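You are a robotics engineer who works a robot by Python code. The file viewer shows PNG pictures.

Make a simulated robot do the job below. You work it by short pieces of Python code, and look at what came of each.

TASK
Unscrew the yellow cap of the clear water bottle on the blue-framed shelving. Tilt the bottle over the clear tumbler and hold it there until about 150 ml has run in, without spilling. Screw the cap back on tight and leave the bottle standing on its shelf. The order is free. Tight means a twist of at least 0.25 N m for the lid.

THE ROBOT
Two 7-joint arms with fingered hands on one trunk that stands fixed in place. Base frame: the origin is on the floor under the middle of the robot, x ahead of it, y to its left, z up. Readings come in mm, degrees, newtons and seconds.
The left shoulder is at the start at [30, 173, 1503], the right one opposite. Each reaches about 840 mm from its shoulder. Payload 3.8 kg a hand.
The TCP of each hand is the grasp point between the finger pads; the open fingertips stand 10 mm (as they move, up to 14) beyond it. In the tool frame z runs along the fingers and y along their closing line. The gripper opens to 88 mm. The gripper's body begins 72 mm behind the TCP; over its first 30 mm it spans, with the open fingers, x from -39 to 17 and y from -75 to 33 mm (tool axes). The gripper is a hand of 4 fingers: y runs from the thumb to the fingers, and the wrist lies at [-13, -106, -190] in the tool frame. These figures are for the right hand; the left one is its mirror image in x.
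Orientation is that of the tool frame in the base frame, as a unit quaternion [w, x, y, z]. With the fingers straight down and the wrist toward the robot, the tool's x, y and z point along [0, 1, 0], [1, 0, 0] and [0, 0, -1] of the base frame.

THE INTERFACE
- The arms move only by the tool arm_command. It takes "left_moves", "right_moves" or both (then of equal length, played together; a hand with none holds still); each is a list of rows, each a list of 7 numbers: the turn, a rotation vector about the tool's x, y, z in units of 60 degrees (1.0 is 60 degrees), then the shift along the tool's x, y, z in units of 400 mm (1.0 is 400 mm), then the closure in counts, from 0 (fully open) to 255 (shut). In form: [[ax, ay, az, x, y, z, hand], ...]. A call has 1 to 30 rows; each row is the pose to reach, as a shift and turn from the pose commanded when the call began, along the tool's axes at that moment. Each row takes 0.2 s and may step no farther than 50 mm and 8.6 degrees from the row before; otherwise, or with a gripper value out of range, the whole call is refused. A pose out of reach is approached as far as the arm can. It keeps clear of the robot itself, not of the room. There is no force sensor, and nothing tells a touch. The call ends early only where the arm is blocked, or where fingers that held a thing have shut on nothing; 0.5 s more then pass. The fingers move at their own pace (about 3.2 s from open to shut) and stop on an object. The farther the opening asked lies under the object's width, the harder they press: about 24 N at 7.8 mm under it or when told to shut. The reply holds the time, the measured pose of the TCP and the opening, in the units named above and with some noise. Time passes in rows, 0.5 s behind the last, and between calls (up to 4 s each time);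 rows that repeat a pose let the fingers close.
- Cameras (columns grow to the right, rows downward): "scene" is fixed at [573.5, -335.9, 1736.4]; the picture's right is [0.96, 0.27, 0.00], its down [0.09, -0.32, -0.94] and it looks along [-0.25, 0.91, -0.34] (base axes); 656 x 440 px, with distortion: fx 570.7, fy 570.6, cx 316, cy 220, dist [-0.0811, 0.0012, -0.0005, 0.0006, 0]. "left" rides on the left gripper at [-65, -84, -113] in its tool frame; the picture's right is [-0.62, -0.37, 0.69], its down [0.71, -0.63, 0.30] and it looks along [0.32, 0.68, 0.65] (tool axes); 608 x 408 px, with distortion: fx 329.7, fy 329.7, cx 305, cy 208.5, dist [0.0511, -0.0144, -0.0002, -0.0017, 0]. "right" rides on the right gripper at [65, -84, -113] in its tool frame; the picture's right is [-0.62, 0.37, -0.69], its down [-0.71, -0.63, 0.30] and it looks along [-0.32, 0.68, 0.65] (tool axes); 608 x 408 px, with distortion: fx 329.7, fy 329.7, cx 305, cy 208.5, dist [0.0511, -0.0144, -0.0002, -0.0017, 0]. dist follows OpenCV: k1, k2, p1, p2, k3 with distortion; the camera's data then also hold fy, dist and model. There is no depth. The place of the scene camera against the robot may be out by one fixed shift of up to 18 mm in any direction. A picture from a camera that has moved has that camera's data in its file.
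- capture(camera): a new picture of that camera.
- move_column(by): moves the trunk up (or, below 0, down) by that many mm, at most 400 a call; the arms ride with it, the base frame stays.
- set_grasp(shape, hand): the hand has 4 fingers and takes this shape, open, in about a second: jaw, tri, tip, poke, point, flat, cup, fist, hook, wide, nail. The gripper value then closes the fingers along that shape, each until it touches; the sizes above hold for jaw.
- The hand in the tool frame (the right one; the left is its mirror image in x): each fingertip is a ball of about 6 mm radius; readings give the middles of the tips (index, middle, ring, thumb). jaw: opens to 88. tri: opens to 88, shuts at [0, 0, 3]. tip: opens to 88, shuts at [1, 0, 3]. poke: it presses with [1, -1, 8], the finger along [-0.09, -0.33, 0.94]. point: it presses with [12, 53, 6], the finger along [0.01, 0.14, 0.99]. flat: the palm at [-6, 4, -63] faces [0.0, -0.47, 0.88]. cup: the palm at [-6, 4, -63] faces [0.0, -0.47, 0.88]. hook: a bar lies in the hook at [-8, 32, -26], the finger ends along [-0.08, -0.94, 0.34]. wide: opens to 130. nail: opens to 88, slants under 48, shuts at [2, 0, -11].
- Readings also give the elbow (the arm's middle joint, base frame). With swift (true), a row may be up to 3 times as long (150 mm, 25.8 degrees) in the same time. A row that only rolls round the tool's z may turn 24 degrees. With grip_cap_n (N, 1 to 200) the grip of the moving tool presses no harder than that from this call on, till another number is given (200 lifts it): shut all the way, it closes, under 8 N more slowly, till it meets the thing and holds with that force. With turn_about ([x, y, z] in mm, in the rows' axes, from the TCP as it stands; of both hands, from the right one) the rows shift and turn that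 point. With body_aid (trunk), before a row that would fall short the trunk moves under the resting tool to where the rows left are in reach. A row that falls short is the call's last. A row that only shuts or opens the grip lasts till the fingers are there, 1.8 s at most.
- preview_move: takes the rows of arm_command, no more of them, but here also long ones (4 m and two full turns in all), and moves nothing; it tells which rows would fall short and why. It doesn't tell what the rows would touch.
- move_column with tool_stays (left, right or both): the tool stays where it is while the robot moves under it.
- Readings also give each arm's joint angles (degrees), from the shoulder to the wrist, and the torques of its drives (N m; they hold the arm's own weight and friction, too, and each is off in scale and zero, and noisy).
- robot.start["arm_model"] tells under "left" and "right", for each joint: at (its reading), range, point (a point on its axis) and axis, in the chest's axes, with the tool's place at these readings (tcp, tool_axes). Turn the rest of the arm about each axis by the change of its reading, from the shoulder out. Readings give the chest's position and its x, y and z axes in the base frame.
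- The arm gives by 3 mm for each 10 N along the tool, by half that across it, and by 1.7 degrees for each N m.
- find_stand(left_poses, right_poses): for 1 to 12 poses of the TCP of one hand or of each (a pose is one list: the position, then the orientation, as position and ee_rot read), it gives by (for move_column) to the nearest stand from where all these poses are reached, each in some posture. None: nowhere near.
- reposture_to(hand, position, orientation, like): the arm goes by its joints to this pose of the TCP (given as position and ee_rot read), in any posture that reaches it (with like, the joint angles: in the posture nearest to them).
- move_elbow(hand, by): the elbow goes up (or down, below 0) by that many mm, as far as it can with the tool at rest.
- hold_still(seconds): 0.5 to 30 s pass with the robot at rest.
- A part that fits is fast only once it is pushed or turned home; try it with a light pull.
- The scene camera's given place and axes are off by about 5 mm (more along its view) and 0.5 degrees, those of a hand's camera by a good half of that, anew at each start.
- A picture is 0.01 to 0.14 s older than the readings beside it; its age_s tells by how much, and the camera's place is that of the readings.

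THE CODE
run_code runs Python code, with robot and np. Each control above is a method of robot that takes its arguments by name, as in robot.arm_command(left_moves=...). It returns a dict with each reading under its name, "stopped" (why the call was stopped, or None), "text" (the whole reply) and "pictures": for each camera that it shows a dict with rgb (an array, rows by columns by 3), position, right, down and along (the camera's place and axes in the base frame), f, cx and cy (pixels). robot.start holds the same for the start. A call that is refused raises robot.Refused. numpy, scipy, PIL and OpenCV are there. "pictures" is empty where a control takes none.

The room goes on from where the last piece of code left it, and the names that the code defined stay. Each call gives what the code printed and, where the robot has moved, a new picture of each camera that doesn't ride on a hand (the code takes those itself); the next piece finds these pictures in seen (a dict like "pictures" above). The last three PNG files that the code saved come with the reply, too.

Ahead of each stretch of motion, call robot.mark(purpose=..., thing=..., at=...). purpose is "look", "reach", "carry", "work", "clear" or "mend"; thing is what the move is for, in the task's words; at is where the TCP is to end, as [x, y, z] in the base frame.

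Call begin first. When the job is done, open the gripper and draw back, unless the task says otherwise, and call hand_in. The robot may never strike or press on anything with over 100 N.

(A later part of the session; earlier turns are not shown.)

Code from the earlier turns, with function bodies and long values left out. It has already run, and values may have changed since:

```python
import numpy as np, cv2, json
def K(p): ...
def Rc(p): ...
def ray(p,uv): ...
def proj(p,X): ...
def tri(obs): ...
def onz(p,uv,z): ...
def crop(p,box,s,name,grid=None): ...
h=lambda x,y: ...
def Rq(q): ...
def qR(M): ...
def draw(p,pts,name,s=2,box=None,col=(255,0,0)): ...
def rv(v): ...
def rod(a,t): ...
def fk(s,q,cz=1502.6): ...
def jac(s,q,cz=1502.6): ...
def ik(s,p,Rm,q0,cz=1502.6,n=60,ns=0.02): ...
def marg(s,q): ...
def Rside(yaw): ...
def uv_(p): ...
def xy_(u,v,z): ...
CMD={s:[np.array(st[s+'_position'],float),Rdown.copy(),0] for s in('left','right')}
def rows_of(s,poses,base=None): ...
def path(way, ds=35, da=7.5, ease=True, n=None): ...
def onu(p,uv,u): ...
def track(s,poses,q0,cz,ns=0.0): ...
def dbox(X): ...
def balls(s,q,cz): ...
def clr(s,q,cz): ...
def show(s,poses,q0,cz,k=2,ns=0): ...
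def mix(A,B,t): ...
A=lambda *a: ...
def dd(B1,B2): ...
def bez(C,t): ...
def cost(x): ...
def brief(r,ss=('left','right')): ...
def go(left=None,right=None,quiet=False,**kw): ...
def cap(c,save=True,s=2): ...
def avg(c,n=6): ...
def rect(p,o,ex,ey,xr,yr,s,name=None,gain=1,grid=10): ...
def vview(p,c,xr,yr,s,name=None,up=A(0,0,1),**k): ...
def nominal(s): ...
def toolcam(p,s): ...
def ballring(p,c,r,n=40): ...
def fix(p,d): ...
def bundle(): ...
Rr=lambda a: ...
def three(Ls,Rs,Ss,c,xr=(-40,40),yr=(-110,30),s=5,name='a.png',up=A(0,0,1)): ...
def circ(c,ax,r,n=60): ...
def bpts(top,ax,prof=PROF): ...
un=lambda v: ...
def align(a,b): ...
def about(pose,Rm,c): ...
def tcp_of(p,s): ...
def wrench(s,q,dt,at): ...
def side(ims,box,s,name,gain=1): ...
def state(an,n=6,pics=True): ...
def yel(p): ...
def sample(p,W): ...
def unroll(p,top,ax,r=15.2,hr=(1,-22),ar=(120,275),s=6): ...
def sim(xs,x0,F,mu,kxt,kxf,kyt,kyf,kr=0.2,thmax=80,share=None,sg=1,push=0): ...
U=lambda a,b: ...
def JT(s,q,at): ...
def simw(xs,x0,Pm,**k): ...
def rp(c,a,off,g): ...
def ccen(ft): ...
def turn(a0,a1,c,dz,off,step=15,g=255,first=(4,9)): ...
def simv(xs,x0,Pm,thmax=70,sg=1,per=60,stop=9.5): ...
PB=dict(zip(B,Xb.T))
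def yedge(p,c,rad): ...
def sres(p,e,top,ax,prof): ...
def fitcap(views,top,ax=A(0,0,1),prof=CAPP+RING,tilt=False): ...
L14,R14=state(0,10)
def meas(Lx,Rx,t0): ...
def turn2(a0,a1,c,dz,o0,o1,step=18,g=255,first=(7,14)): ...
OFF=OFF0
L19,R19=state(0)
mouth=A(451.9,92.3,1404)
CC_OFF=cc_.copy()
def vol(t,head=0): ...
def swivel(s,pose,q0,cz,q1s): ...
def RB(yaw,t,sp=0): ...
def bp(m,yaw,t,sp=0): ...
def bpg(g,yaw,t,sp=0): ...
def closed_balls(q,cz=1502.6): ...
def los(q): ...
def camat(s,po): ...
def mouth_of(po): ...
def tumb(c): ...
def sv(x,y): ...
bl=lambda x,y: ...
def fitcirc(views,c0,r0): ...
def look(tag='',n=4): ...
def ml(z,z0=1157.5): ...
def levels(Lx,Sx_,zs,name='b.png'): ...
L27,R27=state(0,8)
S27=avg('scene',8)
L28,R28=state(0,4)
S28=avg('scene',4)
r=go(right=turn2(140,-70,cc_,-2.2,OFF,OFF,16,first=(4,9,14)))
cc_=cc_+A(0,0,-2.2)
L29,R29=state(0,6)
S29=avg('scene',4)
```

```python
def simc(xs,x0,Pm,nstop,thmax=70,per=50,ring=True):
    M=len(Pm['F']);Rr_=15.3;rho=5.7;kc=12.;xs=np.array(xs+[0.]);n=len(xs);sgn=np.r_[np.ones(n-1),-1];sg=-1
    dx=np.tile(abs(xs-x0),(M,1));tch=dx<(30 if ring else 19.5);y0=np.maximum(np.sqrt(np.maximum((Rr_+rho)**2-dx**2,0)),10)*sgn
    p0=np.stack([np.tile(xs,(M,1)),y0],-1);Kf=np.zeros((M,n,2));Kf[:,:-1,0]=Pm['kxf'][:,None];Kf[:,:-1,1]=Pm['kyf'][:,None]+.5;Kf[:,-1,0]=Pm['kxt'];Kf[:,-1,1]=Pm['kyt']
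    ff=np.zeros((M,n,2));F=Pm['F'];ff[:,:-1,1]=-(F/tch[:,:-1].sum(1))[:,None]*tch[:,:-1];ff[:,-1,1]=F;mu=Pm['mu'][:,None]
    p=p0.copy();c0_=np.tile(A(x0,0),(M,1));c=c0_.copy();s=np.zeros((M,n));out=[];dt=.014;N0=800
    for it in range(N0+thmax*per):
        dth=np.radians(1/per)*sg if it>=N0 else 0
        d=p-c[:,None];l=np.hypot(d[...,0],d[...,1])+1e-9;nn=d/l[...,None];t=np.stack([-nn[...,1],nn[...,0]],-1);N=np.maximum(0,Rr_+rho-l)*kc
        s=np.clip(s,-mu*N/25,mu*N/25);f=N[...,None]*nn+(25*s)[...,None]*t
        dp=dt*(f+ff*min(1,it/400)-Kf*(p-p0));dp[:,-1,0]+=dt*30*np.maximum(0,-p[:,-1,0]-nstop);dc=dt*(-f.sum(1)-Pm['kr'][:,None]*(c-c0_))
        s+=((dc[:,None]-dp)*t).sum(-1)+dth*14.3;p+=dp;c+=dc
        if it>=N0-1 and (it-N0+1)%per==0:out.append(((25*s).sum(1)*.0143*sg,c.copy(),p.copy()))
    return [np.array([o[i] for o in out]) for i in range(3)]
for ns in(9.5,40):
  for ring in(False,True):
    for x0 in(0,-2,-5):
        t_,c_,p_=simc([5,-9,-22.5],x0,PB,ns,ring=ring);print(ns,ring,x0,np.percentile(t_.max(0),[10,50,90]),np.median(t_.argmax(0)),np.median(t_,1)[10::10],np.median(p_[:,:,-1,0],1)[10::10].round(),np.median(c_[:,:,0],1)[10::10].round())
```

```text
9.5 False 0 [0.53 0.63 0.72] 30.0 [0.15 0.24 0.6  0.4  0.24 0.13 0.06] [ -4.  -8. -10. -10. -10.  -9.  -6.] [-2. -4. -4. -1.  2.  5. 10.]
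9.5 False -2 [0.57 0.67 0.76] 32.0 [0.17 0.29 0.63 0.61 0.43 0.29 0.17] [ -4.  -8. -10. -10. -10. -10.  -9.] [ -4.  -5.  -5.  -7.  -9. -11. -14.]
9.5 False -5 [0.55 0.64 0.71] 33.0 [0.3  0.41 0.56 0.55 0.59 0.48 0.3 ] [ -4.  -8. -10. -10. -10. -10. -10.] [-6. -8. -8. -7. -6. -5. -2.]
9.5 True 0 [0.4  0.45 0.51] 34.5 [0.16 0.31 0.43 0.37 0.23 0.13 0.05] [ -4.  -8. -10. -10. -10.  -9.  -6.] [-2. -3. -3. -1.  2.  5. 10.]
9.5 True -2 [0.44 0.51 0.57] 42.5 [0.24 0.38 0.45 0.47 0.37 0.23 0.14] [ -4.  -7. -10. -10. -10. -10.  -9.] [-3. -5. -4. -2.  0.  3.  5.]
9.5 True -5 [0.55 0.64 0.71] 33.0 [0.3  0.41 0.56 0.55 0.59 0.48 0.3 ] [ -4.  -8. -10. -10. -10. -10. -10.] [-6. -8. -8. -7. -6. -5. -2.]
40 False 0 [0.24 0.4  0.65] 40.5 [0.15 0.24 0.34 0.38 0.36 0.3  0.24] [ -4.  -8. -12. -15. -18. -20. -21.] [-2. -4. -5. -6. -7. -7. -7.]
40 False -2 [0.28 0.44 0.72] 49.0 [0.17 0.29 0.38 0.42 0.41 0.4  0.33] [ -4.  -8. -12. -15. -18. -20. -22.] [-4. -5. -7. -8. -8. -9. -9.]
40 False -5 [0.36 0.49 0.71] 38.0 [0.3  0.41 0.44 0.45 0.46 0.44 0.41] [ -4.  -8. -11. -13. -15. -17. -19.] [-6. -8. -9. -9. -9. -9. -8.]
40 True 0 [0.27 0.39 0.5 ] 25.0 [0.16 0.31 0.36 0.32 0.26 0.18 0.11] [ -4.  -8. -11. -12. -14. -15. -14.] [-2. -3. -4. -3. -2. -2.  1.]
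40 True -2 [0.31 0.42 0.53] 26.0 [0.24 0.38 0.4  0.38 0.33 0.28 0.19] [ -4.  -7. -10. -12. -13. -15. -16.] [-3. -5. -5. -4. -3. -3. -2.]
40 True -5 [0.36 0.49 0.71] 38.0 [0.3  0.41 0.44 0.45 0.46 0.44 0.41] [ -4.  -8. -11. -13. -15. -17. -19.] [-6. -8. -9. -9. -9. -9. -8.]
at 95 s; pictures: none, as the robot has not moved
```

```python
OFF2=(-4.2,0)
r=go(right=[rp(cc_+A(0,0,1.5),-70,OFF,255),rp(cc_+A(0,0,1.5),-70,OFF,115)]+turn2(-70,70,cc_+A(0,0,1.5),.8,OFF,OFF2,22,115,(9,18)));OFF=OFF2;cc_=cc_+A(0,0,2.3)
L30,R30=state(0,8);t,tl=meas(L30,R30,A(452,92,1409))
print(three(L30,R30,avg('scene',3),t,xr=(-25,25),yr=(-45,25),s=8,name='b.png'))
```

```text
stopped None clock 98.9 chest [0.4, 0.7, 1502.8]
right [447.5, 96.4, 1405.6] err [-2.   0.6 -0.8] [-0.2 -0.3 -0.1] w 48.4 q [5.8, 44.6, 43.1, 104.6, -46.0, 28.3, -10.2] elb [274.9, -248.8, 1699.0] tq [-3.29, -10.91, 5.02, -4.11, 0.14, -0.34, -0.02]
L [ 464.72   85.81 1294.64] [-0.28 -0.16 -0.15] [[-5.2, 29.7, 2.5], [9.6, 31.0, 2.8], [23.4, 31.3, -0.1], [0.1, -29.9, 2.1]] [-3.57, -8.59, 4.54, 3.29, -1.32, -0.24, -0.02]
R [ 448.38   97.71 1404.56] [-0.08 -0.41 -0.07] [[5.2, 30.2, 3.2], [-9.0, 31.4, 3.0], [-22.7, 29.7, 0.5], [0.1, -31.3, 1.8]]
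top [ 453.11   94.07 1407.23] tool [-5.7  -1.79 -2.63] [-4.58 -0.57] 0.43
[array([ 0.32, -0.95,  0.  ]), array([ 0.49, -0.87,  0.  ]), array([ 0.96,  0.28, -0.  ])]
at 99 s; pictures: scene, b.png
```

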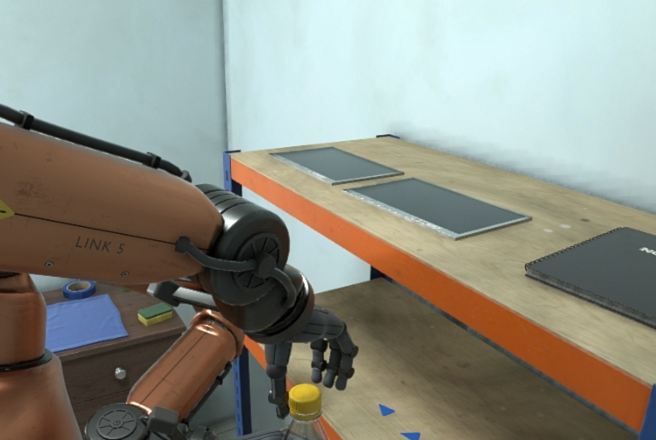

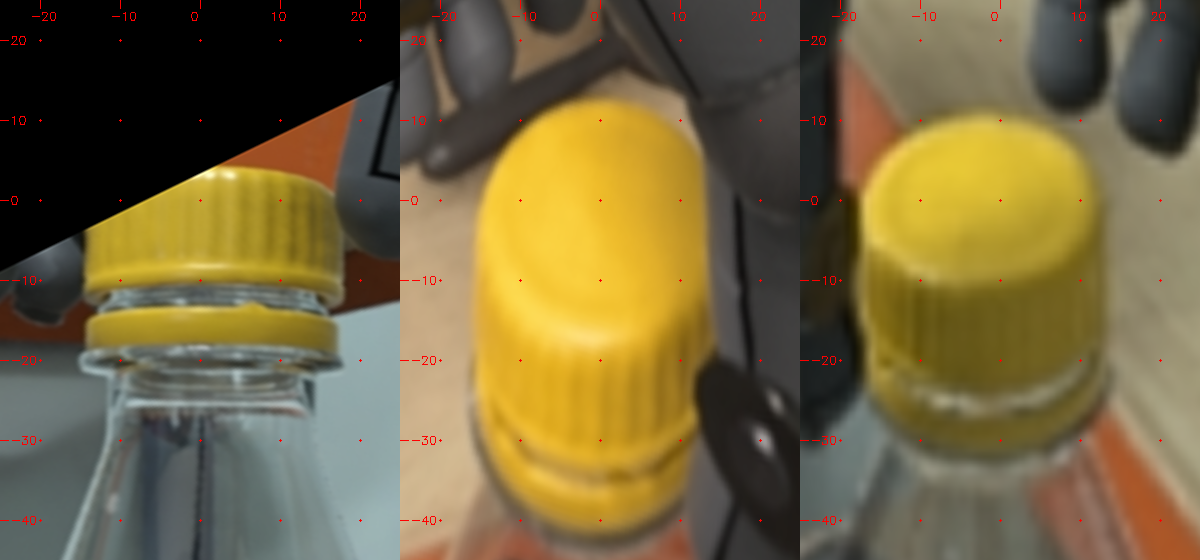

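```python
cc_=cc_+Rr(70)@A(0,-2.3,.7)
r=go(right=[rp(cc_,70,OFF,125),rp(cc_,70,OFF,255)]+turn2(70,-22,cc_,-.7,OFF,OFF,11,first=(5,10)));cc_=cc_+A(0,0,-.7);print(ccen(r['right_fingertips']))
L31,R31=state(0,6);S31=avg('scene',4);three(L31,R31,S31,mouth,xr=(-25,25),yr=(-45,35),s=8,name='a.png');side([L14,L30,L31],(390,0,560,130),3,'b.png',1.3)
```

```text
stopped None clock 103.0 chest [0.4, 0.9, 1503.3]
right [453.2, 96.9, 1402.2] err [-1.   0.8 -2.8] [-0.1 -0.3 -0. ] w 15.4 q [-58.1, 45.4, -18.6, 102.1, -54.1, 44.7, 104.2] elb [171.9, -45.0, 1762.5] tq [-3.18, -11.46, -0.32, -4.37, 0.0, 0.68, 0.0]
[-11.8 -15.6  27.2]
L [ 463.88   86.6  1294.06] [-0.02 -0.49 -0.31] [[-6.3, 29.3, 3.5], [8.7, 30.6, 2.8], [23.0, 33.0, 0.2], [2.7, -29.0, 1.7]] [-3.22, -8.57, 4.97, 2.27, -0.84, -0.56, 0.09]
R [ 452.65   96.01 1404.07] [-0.18 -0.3  -0.1 ] [[5.4, 5.4, 1.1], [-8.8, 11.4, -0.2], [-23.4, 9.6, -1.7], [8.6, 2.3, -3.7]]
at 103 s; pictures: scene, a.png, b.png
```

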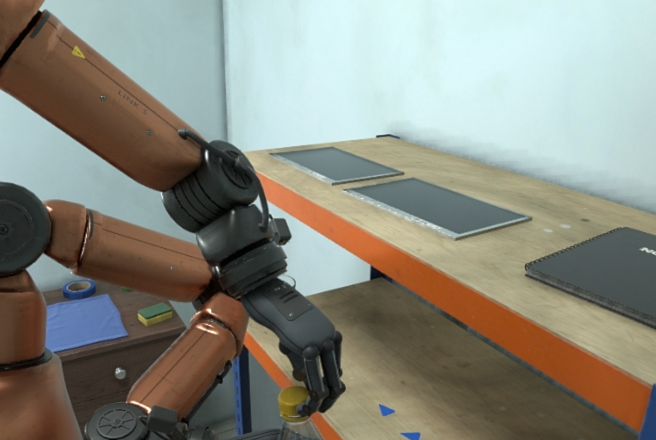

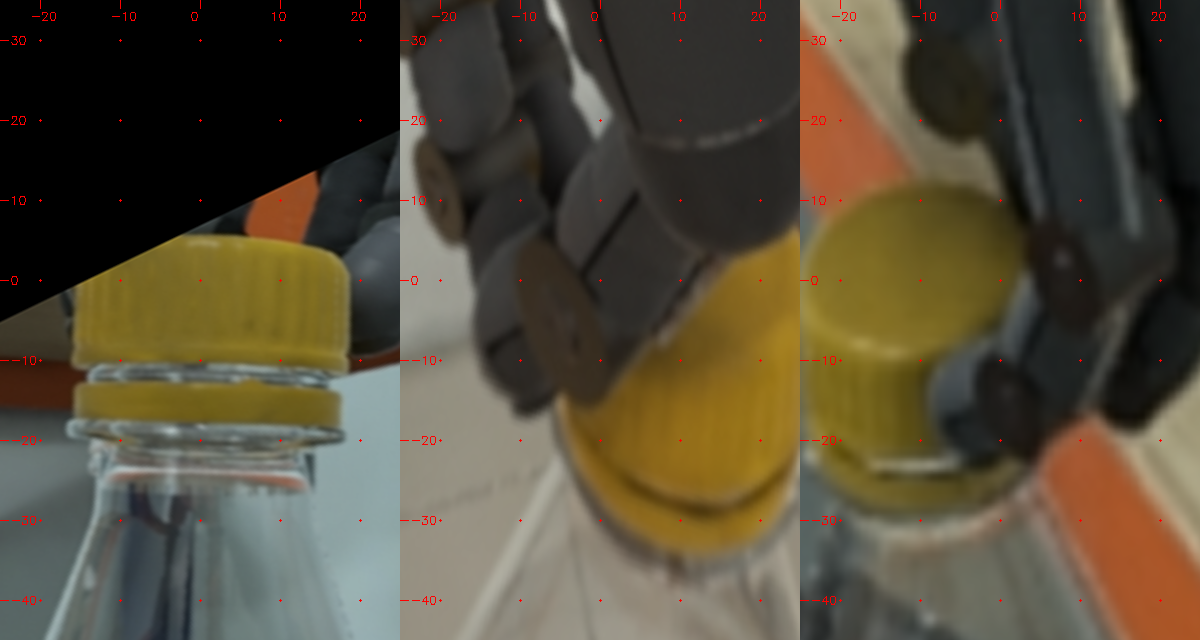

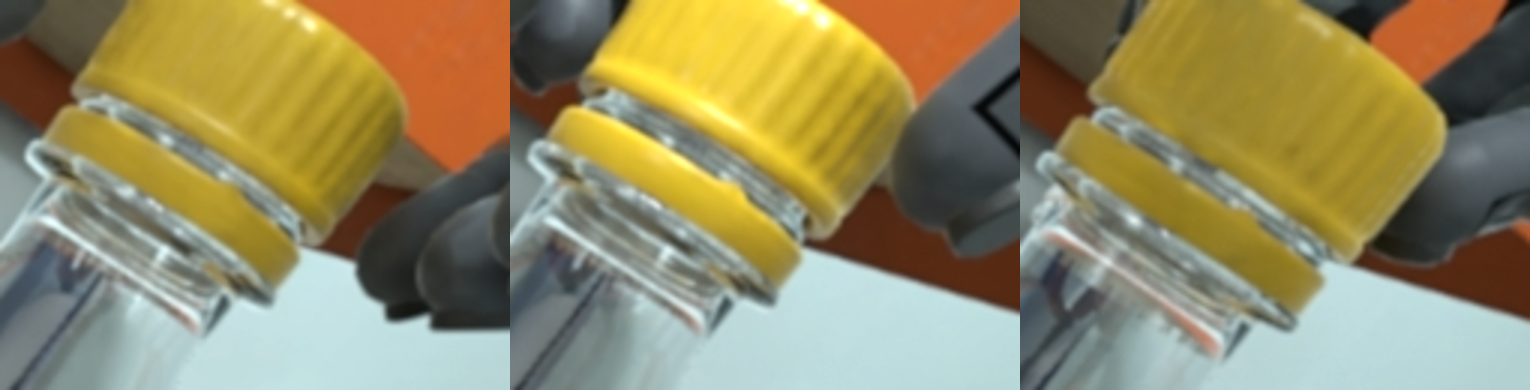

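```python
p=CMD['right'][0]
robot.mark(purpose='mend',thing='yellow cap',at=[452,93,1404])
r=go(right=[(p+A(1.5,-.5,7),Rr(-22),255),(p+A(3,-1,19),Rr(-22),255),(p+A(2,-1,27),Rr(-18),110),(p+A(0,-1,29),Rr(-10),110),(p+A(-2,-2,29),Rr(0),110),(p+A(-3,-2,27),Rr(10),110),(p+A(-4,-2,24),Rr(17),110),(p+A(-4,-2,22),Rr(20),110)])
L32,R32=state(0,8);S32=avg('scene',6)
print(three(L32,R32,S32,A(447,92,1406),yr=(-125,25),name='a.png'));cap('left');
```

```text
Traceback (most recent call last):
  File "code64", line 4, in <module>
    r=go(right=[(p+A(1.5,-.5,7),Rr(-22),255),(p+A(3,-1,19),Rr(-22),255),(p+A(2,-1,27),Rr(-18),110),(p+A(0,-1,29),Rr(-10),110),(p+A(-2,-2,29),Rr(0),110),(p+A(-3,-2,27),Rr(10),110),(p+A(-4,-2,24),Rr(17),110),(p+A(-4,-2,22),Rr(20),110)])
  File "code10", line 13, in go
    r=robot.arm_command(**a,**kw);LAST['r']=r
Refused: row 5 steps farther than a row can; nothing moved
at 103 s; pictures: scene
```

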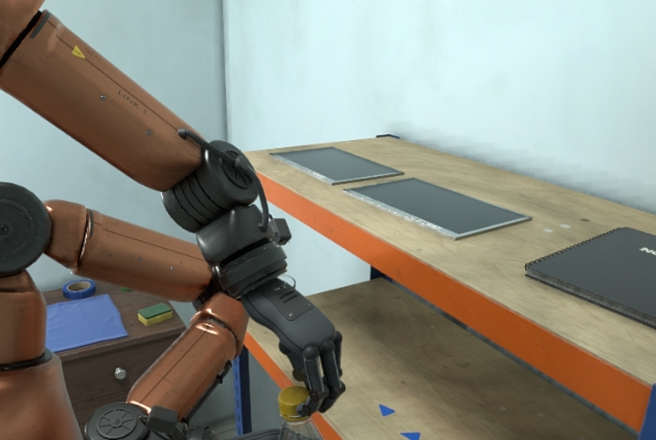

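```python
r=go(right=[(p+A(1.5,-.5,7),Rr(-22),255),(p+A(3,-1,19),Rr(-22),255),(p+A(2,-1,27),Rr(-18),110),(p+A(0,-1,29),Rr(-11),110),(p+A(-2,-2,29),Rr(-4),110),(p+A(-3,-2,28),Rr(0),110)])
L32,R32=state(0,8);S32=avg('scene',6)
print(three(L32,R32,S32,A(447,92,1406),yr=(-125,25),name='a.png'));cap('left');
```

```text
stopped None clock 104.8 chest [0.5, 0.6, 1503.3]
right [450.4, 94.1, 1430.9] err [-0.8 -0.  -2.1] [ 0.  -0.2  0.2] w 50.2 q [-53.7, 36.1, -15.5, 108.7, -60.5, 33.2, 86.9] elb [166.2, -97.9, 1788.0] tq [-2.64, -9.99, 0.77, -5.06, -0.34, -0.09, -0.01]
L [ 464.62   86.58 1294.46] [-0.3  -0.21 -0.19] [[-5.4, 30.1, 2.8], [8.9, 30.1, 3.3], [22.9, 31.6, 0.8], [-0.5, -29.0, 1.6]] [-3.65, -8.61, 4.47, 3.3, -1.26, -0.22, -0.01]
R [ 449.93   93.76 1432.42] [ 0.03 -0.24  0.13] [[5.1, 31.1, 3.8], [-9.1, 30.8, 2.7], [-23.3, 31.7, 1.3], [-0.3, -32.2, 2.0]]
[array([ 0.32, -0.95,  0.  ]), array([-0.63, -0.78,  0.  ]), array([ 0.96,  0.29, -0.  ])]
at 105 s; pictures: scene, a.png, left.png
```

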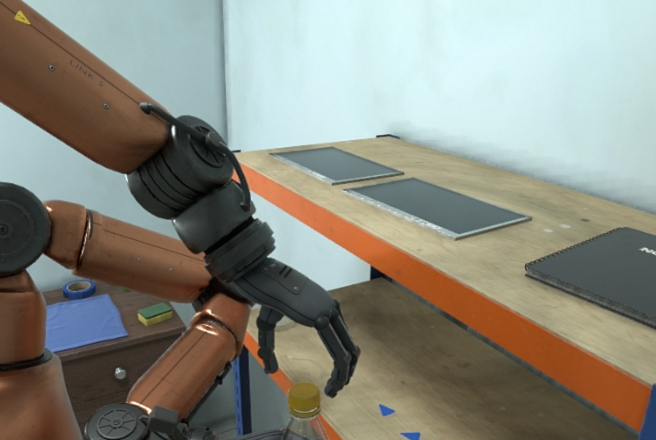

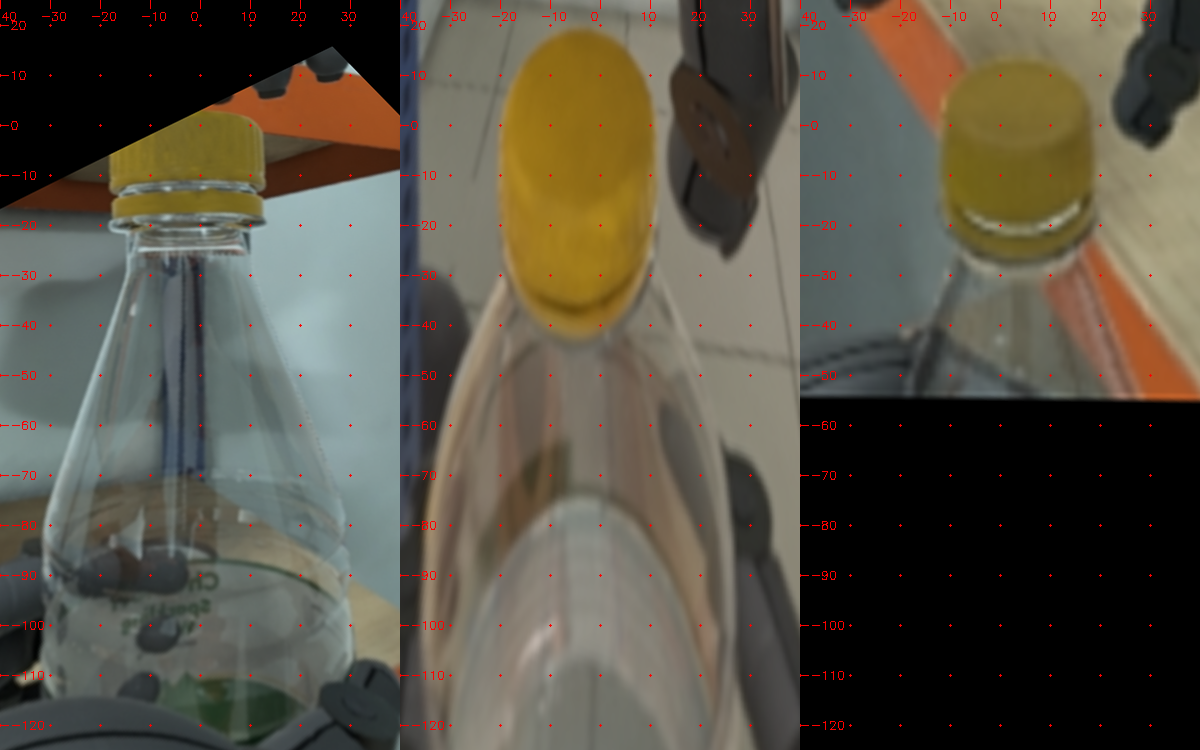

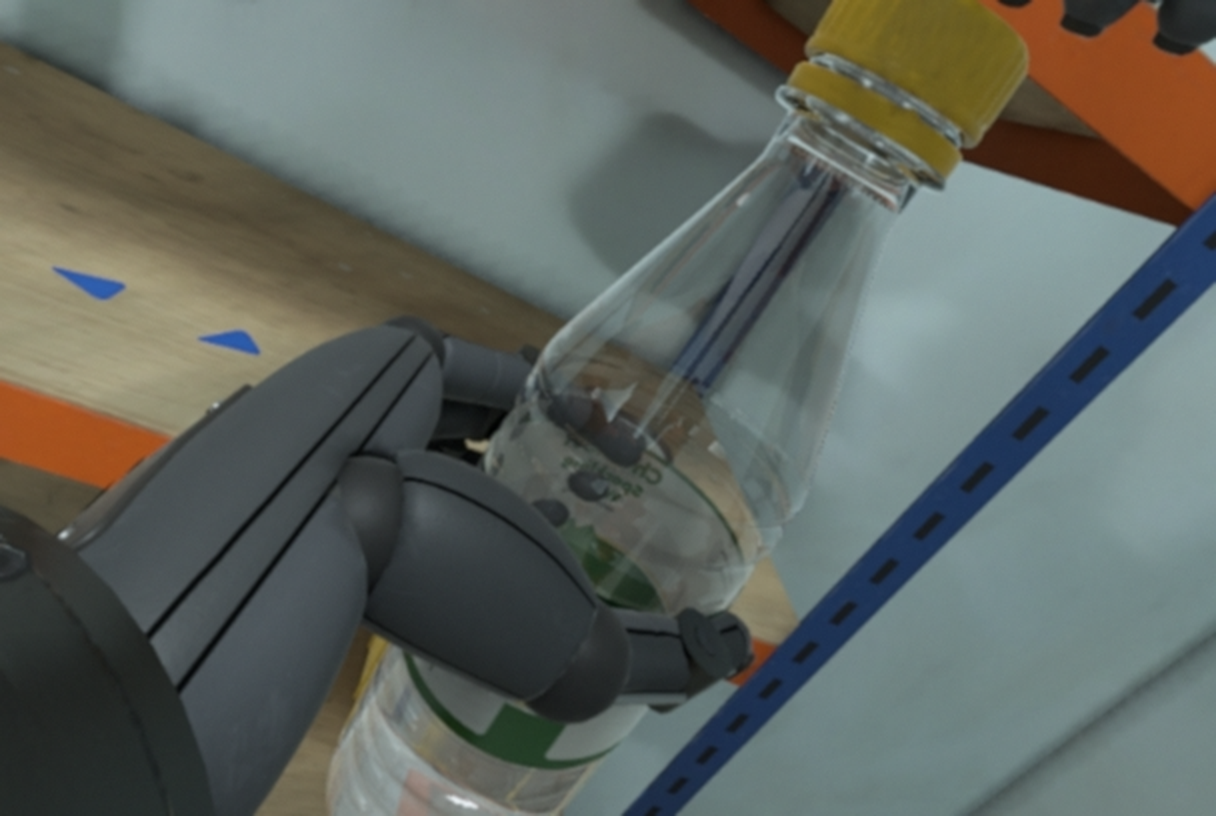

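```python
OFF=(-1.8,0);cc_=A(451.0,95.9,1403.3)
r=go(right=[rp(cc_+A(0,0,d),0,OFF,120) for d in(23,12,4,0)])
L33,R33=state(0,6);t,tl=meas(L33,R33,A(449.7,95.6,1406.5));tqL0=np.array(r['left_joint torques'])
three(L33,R33,avg('scene',3),A(449.7,95.6,1406.5),xr=(-25,25),yr=(-45,25),s=8,name='a.png')
if -3.2<tl[0]<-.3 and abs(tl[1])<2.5:
    r=go(right=[rp(cc_,0,OFF,255)]);print(r['right_fingertips'],ccen(r['right_fingertips']));L34,R34=state(0,6)
    three(L34,R34,avg('scene',3),A(449.7,95.6,1406.5),xr=(-25,25),yr=(-45,25),s=8,name='b.png')
```

```text
stopped None clock 105.8 chest [0.6, 0.5, 1503.3]
right [450.6, 96.9, 1400.1] err [-0.4 -0.8 -3.2] [ 0.  -0.2  0.2] w 46.2 q [-55.1, 40.1, -18.1, 109.8, -64.5, 29.2, 93.1] elb [173.7, -76.0, 1780.4] tq [-3.06, -10.23, 0.15, -4.84, -0.28, -0.02, 0.05]
L [ 464.71   86.49 1294.44] [-0.3  -0.21 -0.18] [[-4.5, 28.7, 2.1], [9.4, 31.6, 3.0], [23.2, 32.2, -1.0], [1.5, -29.0, 1.9]] [-3.79, -8.55, 4.78, 3.68, -1.25, -0.23, -0.02]
R [ 450.47   97.79 1401.76] [ 0.12 -0.2   0.24] [[5.3, 29.4, 2.5], [-8.8, 28.3, 2.6], [-23.0, 29.4, 1.1], [-1.0, -29.1, 2.1]]
top [ 450.15   92.55 1406.6 ] tool [-5.22 -0.32 -4.85] [4.33 1.1 ] 0.4
at 106 s; pictures: scene, a.png
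```

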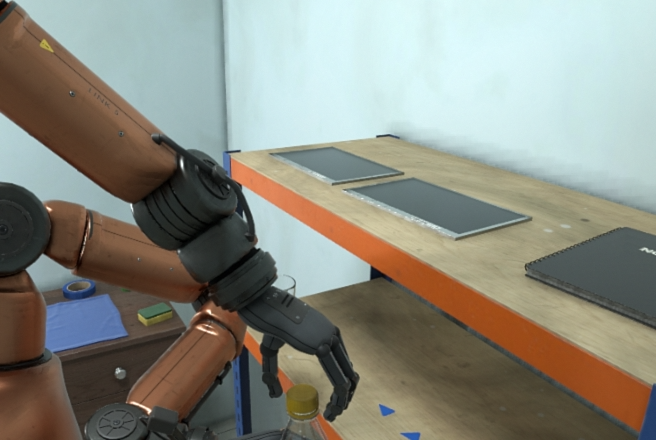

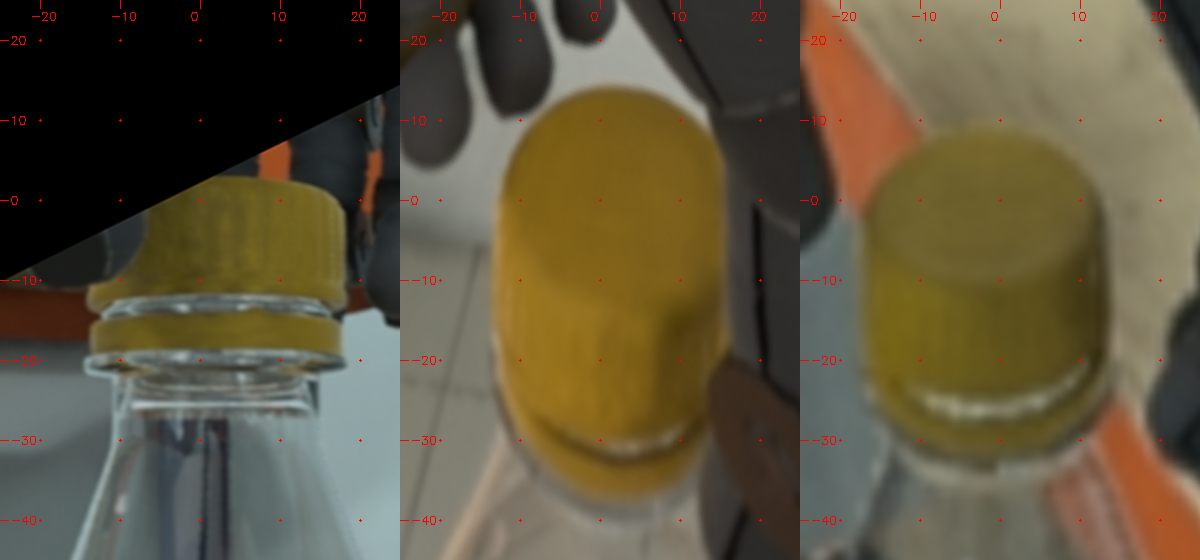

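```python
cc_=cc_+A(-.4,-2.8,0)
r=go(right=[rp(cc_,0,OFF,135),rp(cc_,0,OFF,255)]);print(r['right_fingertips'],ccen(r['right_fingertips']));L34,R34=state(0,6)
tq0=(np.array(r['left_joint torques']),np.array(r['right_joint torques']))
three(L34,R34,avg('scene',3),A(449.7,93.5,1406.5),xr=(-25,25),yr=(-45,25),s=8,name='a.png')
if -4<ccen(r['right_fingertips'])[0]<1:
    robot.mark(purpose='work',thing='yellow cap',at=[float(v) for v in cc_])
    r=go(right=[rp(cc_,a,OFF,255) for a in(-4,-11,-18,-24,-28)]);print(ccen(r['right_fingertips']));L35,R35=state(0,6)
    three(L35,R35,avg('scene',3),A(449.7,93.5,1406.5),xr=(-25,25),yr=(-45,25),s=8,name='b.png')
```

```text
stopped None clock 107.5 chest [0.4, 0.4, 1503.4]
right [450.2, 95.1, 1400.3] err [-0.4  0.2 -3. ] [ 0.  -0.2  0.2] w 22.6 q [-55.3, 39.8, -18.4, 110.3, -64.9, 28.8, 93.5] elb [174.3, -73.9, 1779.7] tq [-2.66, -10.05, 0.1, -4.9, -0.31, 0.16, 0.05]
[[5.2, 18.2, 2.7], [-10.8, 19.2, 2.9], [-22.7, 13.8, -0.4], [0.7, -16.8, 1.7]] [-3.9  1.6 18.9]
L [ 464.64   86.25 1294.36] [-0.23 -0.15 -0.2 ] [[-4.5, 28.7, 2.1], [9.4, 31.6, 3.0], [23.2, 32.2, -1.0], [1.5, -29.0, 1.9]] [-3.3, -9.16, 4.95, 3.49, -1.18, -0.3, 0.0]
R [ 450.85   94.75 1402.39] [ 0.08 -0.26  0.12] [[5.2, 18.2, 2.7], [-10.8, 19.2, 2.9], [-22.7, 13.8, -0.4], [0.7, -16.8, 1.7]]
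stopped None clock 109.0 chest [0.5, 0.5, 1503.4]
right [451.5, 96.4, 1400.5] err [ 0.1  1.7 -2.8] [ 0.3 -0.1  0.7] w 20.1 q [-58.1, 46.4, -18.1, 100.7, -52.1, 48.1, 107.2] elb [174.8, -43.4, 1763.9] tq [-2.3, -11.81, -0.34, -4.17, -0.11, 0.61, 0.2]
[-7.9  1.3 19.2]
L [ 465.1    84.98 1294.59] [-0.06 -0.43 -0.65] [[-6.0, 28.9, 2.9], [9.4, 31.6, 3.0], [23.0, 32.5, 0.3], [1.5, -29.0, 1.9]] [-2.53, -9.32, 5.04, 2.67, -0.93, -0.68, 0.1]
R [ 450.74   95.64 1402.77] [ 0.16 -0.18  0.75] [[5.2, 15.4, 3.1], [-9.4, 20.5, 2.9], [-22.7, 10.8, 0.6], [-7.0, -17.9, 1.9]]
at 109 s; pictures: scene, a.png, b.png
```

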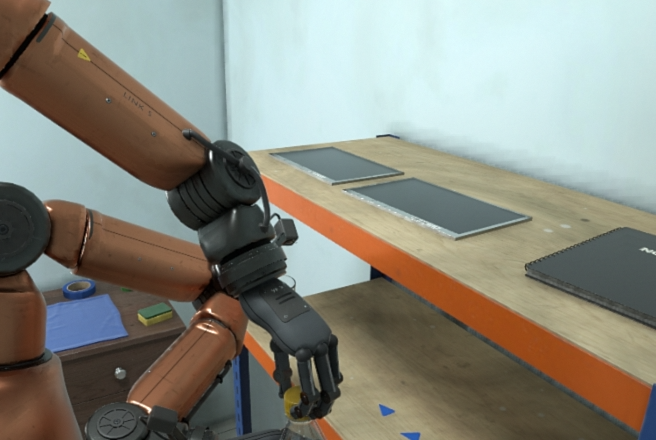

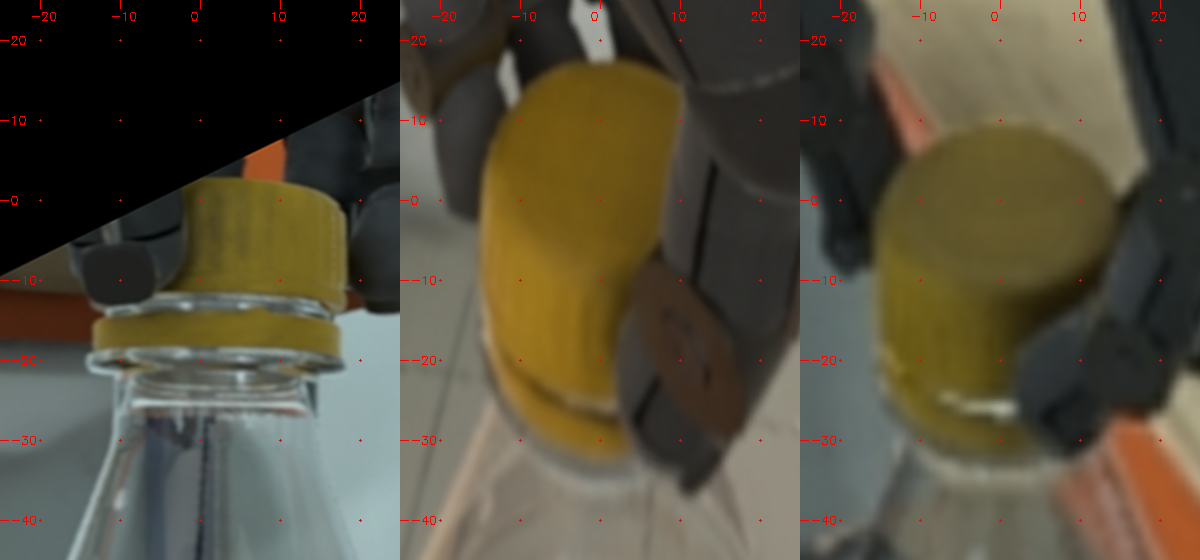

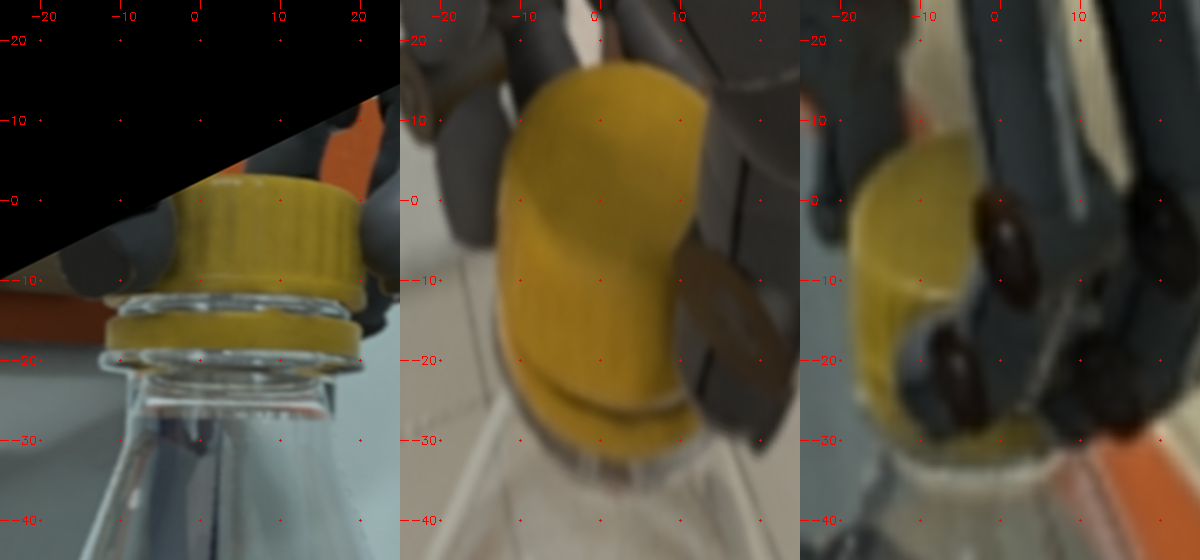

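```python
r=go(right=[rp(cc_,a,OFF,255) for a in(-32,-36,-39)]);print(ccen(r['right_fingertips']));L36,R36=state(0,6)
three(L36,R36,avg('scene',3),A(449.7,93.5,1406.5),xr=(-25,25),yr=(-45,25),s=8,name='b.png')
at=A(448,89,1400);JL=JT('left',r['left_joint angles'],at);JR=JT('right',r['right_joint angles'],at)
dL=np.array(r['left_joint torques'])-np.mean([[-3.65,-8.61,4.47,3.3,-1.26,-0.22,-0.01],[-3.79,-8.55,4.78,3.68,-1.25,-0.23,-0.02],[-3.3,-9.16,4.95,3.49,-1.18,-0.3,0.0]],0)
dR=np.array(r['right_joint torques'])-A(-3.1,-11.9,0,-4.85,-.38,.2,.03)
W=1/np.tile(A(.4,.4,.3,.3,.12,.12,.05),2);Aa=np.vstack([np.vstack([-JL,JR])*W[:,None],np.eye(6)[3:5]/.1]);b=np.r_[np.r_[dL,dR]*W,0,0]
w=np.linalg.lstsq(Aa,b,rcond=None)[0];print(w,np.sqrt(np.diag(np.linalg.inv(Aa.T@Aa))))
side([L34,L35,L36],(170,240,390,400),2,'a.png',1.6)
```

```text
stopped None clock 110.1 chest [0.4, 0.7, 1503.4]
right [452.2, 96.0, 1401.4] err [ 0.5  1.5 -1.9] [ 0.3 -0.   0.1] w 15.8 q [-58.5, 49.7, -18.6, 95.0, -46.0, 56.0, 111.7] elb [178.3, -26.6, 1752.0] tq [-2.63, -11.35, -0.14, -4.15, 0.01, 0.86, -0.04]
[ -1527.9 -96334.5  96354. ]
L [ 463.94   86.72 1295.18] [-0.1  -0.62 -0.11] [[-6.0, 28.9, 2.9], [8.8, 30.6, 3.3], [23.1, 32.0, -0.9], [-0.9, -30.2, 2.3]] [-3.38, -8.8, 4.44, 2.18, -0.71, -0.37, 0.04]
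R [ 451.82   94.68 1401.56] [ 0.24 -0.   -0.33] [[3.7, 5.4, -0.9], [-9.4, 8.3, 0.3], [-22.2, 8.6, -1.2], [12.8, 8.3, -8.1]]
[-2.97 -1.42  1.05 -0.04  0.02 -0.06] [0.47 0.3  0.46 0.04 0.08 0.06]
at 111 s; pictures: scene, b.png, a.png
```

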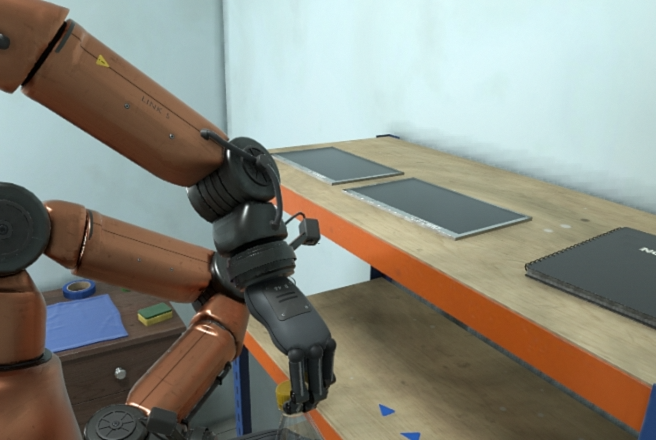

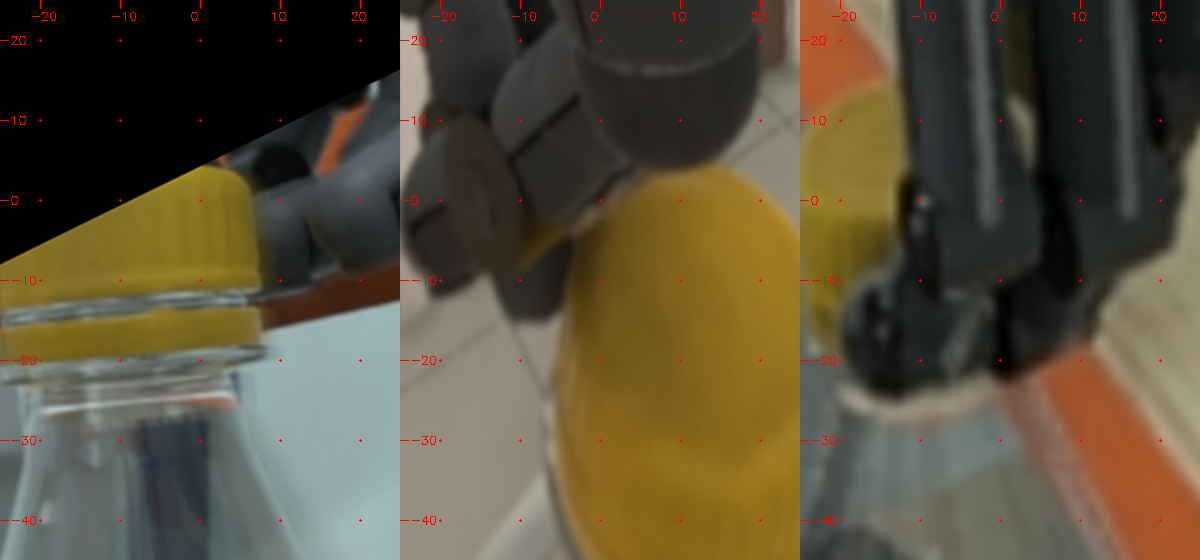

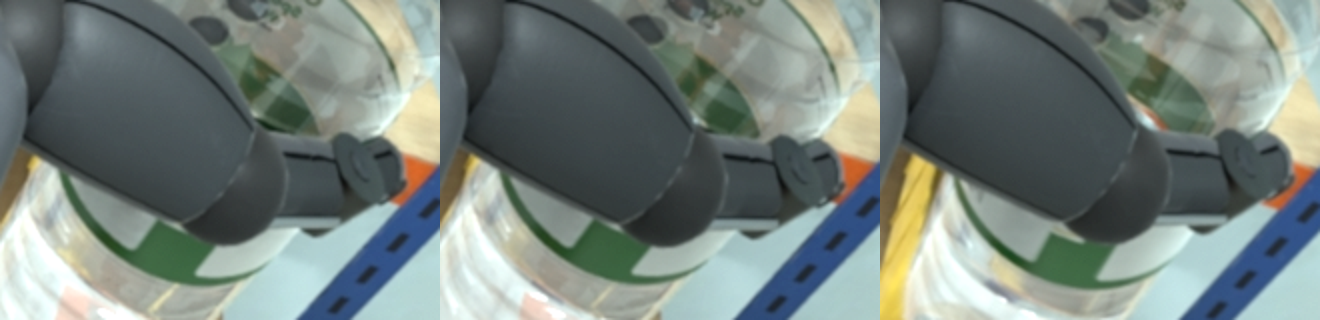

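```python
BL0=np.mean([[-3.65,-8.61,4.47,3.3,-1.26,-0.22,-0.01],[-3.79,-8.55,4.78,3.68,-1.25,-0.23,-0.02],[-3.3,-9.16,4.95,3.49,-1.18,-0.3,0.0]],0)
def twist(ql_,qr_,tl_,tr_,br,at=A(448,89,1400)):
    Aa=np.vstack([np.vstack([-JT('left',ql_,at),JT('right',qr_,at)])*W[:,None],np.eye(6)[3:5]/.1]);b=np.r_[np.r_[np.array(tl_)-BL0,np.array(tr_)-br]*W,0,0]
    w=np.linalg.lstsq(Aa,b,rcond=None)[0];print('wrench',w,'res',(Aa@w-b).round(1));return w
twist(r['left_joint angles'],[-58.1,46.4,-18.1,100.7,-52.1,48.1,107.2],[-2.53,-9.32,5.04,2.67,-0.93,-0.68,0.1],[-2.3,-11.81,-0.34,-4.17,-0.11,0.61,0.2],A(-2.95,-11.3,0,-4.85,-.36,.17,.03))
for ns in(6.5,40):
  for ring in(False,True):
    for x0 in(2,1,0,-1,-2,-3.5):
        t_,c_,p_=simc([5,-9.5,-22.5],x0,PB,ns,thmax=50,ring=ring);print(ns,ring,x0,np.percentile(t_.max(0),[10,50,90]),np.median(t_.argmax(0)),np.median(t_,1)[10::10],np.median(p_[:,:,-1,0],1)[10::10].round(),np.median(c_[:,:,0],1)[10::10].round())
```

```text
wrench [-1.49 -1.29  0.53 -0.   -0.01 -0.27] res [-0.4  0.6 -0.4  0.2 -0.  -0.1  0.2 -0.7  1.  -0.2 -0.5  0.3  0.5 -0.1 -0.  -0.1]
6.5 False 2 [0.39 0.44 0.47] 20.0 [0.15 0.43 0.29 0.19 0.11] [-4. -7. -7. -7. -6.] [ 0. -1.  2.  5.  7.]
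6.5 False 1 [0.46 0.51 0.55] 21.0 [0.15 0.47 0.36 0.24 0.15] [-4. -7. -7. -7. -7.] [-1. -2.  1.  4.  6.]
6.5 False 0 [0.53 0.59 0.64] 22.0 [0.16 0.49 0.44 0.29 0.19] [-4. -7. -7. -7. -7.] [-2. -3.  0.  3.  5.]
6.5 False -1 [0.59 0.65 0.72] 23.0 [0.16 0.5  0.55 0.41 0.29] [-4. -7. -7. -7. -7.] [-3. -4. -4. -6. -9.]
6.5 False -2 [0.54 0.63 0.72] 23.0 [0.17 0.52 0.59 0.48 0.37] [-4. -7. -7. -7. -7.] [ -4.  -4.  -6.  -8. -10.]
6.5 False -3.5 [0.58 0.63 0.67] 37.0 [0.31 0.52 0.58 0.57 0.38] [-4. -7. -7. -7. -7.] [-5. -5. -3. -1.  2.]
6.5 True 2 [0.36 0.4  0.46] 19.0 [0.15 0.4  0.28 0.18 0.1 ] [-4. -7. -7. -7. -6.] [ 0. -1.  2.  5.  8.]
6.5 True 1 [0.42 0.47 0.52] 20.0 [0.15 0.46 0.34 0.22 0.14] [-4. -7. -7. -7. -7.] [-1. -2.  1.  4.  6.]
6.5 True 0 [0.47 0.51 0.56] 23.0 [0.16 0.48 0.41 0.28 0.18] [-4. -7. -7. -7. -7.] [-2. -2.  0.  3.  5.]
6.5 True -1 [0.48 0.54 0.6 ] 27.0 [0.2  0.48 0.51 0.36 0.25] [-4. -7. -7. -7. -7.] [-3. -3. -1.  2.  4.]
6.5 True -2 [0.47 0.56 0.62] 31.0 [0.25 0.48 0.55 0.42 0.28] [-4. -7. -7. -7. -7.] [-3. -4. -2.  1.  3.]
6.5 True -3.5 [0.58 0.63 0.67] 37.0 [0.31 0.52 0.58 0.57 0.38] [-4. -7. -7. -7. -7.] [-5. -5. -3. -1.  2.]
40 False 2 [0.2  0.35 0.49] 37.0 [0.15 0.23 0.28 0.29 0.21] [ -4.  -8. -12. -15. -18.] [ 0. -2. -4. -5. -5.]
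40 False 1 [0.22 0.37 0.59] 39.0 [0.15 0.24 0.32 0.36 0.3 ] [ -4.  -8. -12. -15. -18.] [-1. -3. -4. -5. -6.]
40 False 0 [0.24 0.39 0.64] 39.5 [0.16 0.24 0.34 0.38 0.36] [ -4.  -8. -12. -15. -18.] [-2. -4. -5. -6. -7.]
40 False -1 [0.26 0.42 0.67] 45.0 [0.16 0.26 0.36 0.4  0.4 ] [ -4.  -8. -12. -15. -18.] [-3. -5. -6. -7. -8.]
40 False -2 [0.28 0.44 0.7 ] 48.5 [0.17 0.29 0.38 0.42 0.41] [ -4.  -8. -12. -15. -18.] [-4. -5. -7. -8. -8.]
40 False -3.5 [0.34 0.45 0.62] 28.0 [0.31 0.4  0.42 0.42 0.4 ] [ -4.  -7. -10. -12. -14.] [-5. -6. -7. -6. -5.]
40 True 2 [0.23 0.34 0.41] 27.0 [0.15 0.24 0.31 0.24 0.16] [ -4.  -8. -11. -13. -14.] [ 0. -2. -3. -2. -1.]
40 True 1 [0.25 0.37 0.44] 26.0 [0.15 0.27 0.34 0.29 0.2 ] [ -4.  -8. -11. -12. -14.] [-1. -2. -3. -2. -2.]
40 True 0 [0.27 0.39 0.49] 25.0 [0.16 0.31 0.35 0.31 0.25] [ -4.  -8. -11. -12. -14.] [-2. -3. -4. -3. -2.]
40 True -1 [0.29 0.41 0.51] 24.5 [0.2  0.35 0.38 0.35 0.3 ] [ -4.  -8. -10. -12. -13.] [-3. -4. -4. -3. -2.]
40 True -2 [0.31 0.42 0.52] 25.5 [0.25 0.39 0.4  0.38 0.33] [ -4.  -7. -10. -12. -13.] [-3. -5. -5. -4. -3.]
40 True -3.5 [0.34 0.45 0.62] 28.0 [0.31 0.4  0.42 0.42 0.4 ] [ -4.  -7. -10. -12. -14.] [-5. -6. -7. -6. -5.]
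at 111 s; pictures: none, as the robot has not moved
```

```python
p=CMD['right'][0];yv=Rr(-39)[:,1]
robot.mark(purpose='mend',thing='yellow cap',at=[450,95,1403])
r=go(right=[(p+yv*2+A(0,0,7),Rr(-39),255),(p+yv*4+A(0,0,19),Rr(-39),255),(p+yv*3+A(0,0,26),Rr(-34),110),(p+yv*1+A(0,0,27),Rr(-26),110),(p+A(-1,0,27),Rr(-18),110),(p+A(-1,1,26),Rr(-10),110),(p+A(-1,1,24),Rr(-3),110),(p+A(-1,1,22),Rr(0),110)])
L37,R37=state(0,8);S37=avg('scene',6)
print(three(L37,R37,S37,A(449,95,1406),yr=(-125,25),name='a.png'));t,tl=meas(L37,R37,A(449,96,1406))
```

```text
stopped stopped in row 1 (right hand): the held thing left the tool; the commanded pose is now the measured one clock 111.0 chest [0.5, 0.4, 1503.4]
right [452.4, 93.1, 1403.5] err [  1.7  -2.4 -21.8] [  0.2   0.2 -39.3] w 3.6 q [-58.4, 49.5, -18.6, 94.9, -45.8, 56.5, 111.6] elb [179.4, -26.4, 1753.6] tq [-3.2, -11.39, 0.5, -4.11, -0.09, 0.4, -0.11]
clock: 111.0
left_position: [464.8, 87.3, 1293.3]
left_ee_rot: [0.64, 0.175, 0.737, -0.129]
left_width: 43.0
left_shape: jaw
left_fingertips: [[-4.7, 28.7, 2.8], [10.6, 29.9, 3.0], [23.9, 31.9, 0.4], [-2.9, -28.5, 1.8]]
left_joint angles: [50.0, 96.7, 42.2, 133.5, -31.1, -107.7, 2.5]
left_joint torques: [-3.49, -8.47, 5.27, 3.02, -1.1, -0.15, -0.02]
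left_elbow: [251.9, 365.5, 1363.8]
right_position: [452.4, 93.1, 1403.5]
right_ee_rot: [-0.002, 0.904, 0.428, 0.0]
right_width: 3.6
right_shape: jaw
right_fingertips: [[2.1, 3.1, 1.6], [-9.3, 1.8, 1.2], [-22.4, 5.2, -0.7], [10.0, 8.2, -5.1]]
right_joint angles: [-58.4, 49.5, -18.6, 94.9, -45.8, 56.5, 111.6]
right_joint torques: [-3.2, -11.39, 0.5, -4.11, -0.09, 0.4, -0.11]
right_elbow: [179.4, -26.4, 1753.6]
right joints allow a turn about the tool's z of: [100.0, -220.0]
trunk travel left (down, up): [-510.0, 80.0]
chest position: [0.5, 0.4, 1503.4]
chest axes: [[1.0, 0.0, -0.0004], [0.0, 1.0, -0.0001], [0.0004, 0.0001, 1.0]]
stopped in row 1 (right hand): the held thing left the tool; the commanded pose is now the measured one
L [ 464.72   87.18 1295.01] [-0.2  -0.65 -0.03] [[-4.7, 28.7, 2.8], [10.6, 29.9, 3.0], [23.9, 31.9, 0.4], [-2.9, -28.5, 1.8]] [-3.49, -8.47, 5.27, 3.02, -1.1, -0.15, -0.02]
R [ 452.09   93.66 1403.8 ] [  0.25   0.12 -39.25] [[2.1, 3.1, 1.6], [-9.3, 1.8, 1.2], [-22.4, 5.2, -0.7], [10.0, 8.2, -5.1]]
[array([ 0.33, -0.94,  0.  ]), array([-0.98, -0.21,  0.  ]), array([ 0.96,  0.29, -0.  ])]
top [ 437.23  100.03 1405.65] tool [ -4.46 -15.54  -1.82] [9.07 0.52] 0.8
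at 111 s; pictures: scene, a.png
```

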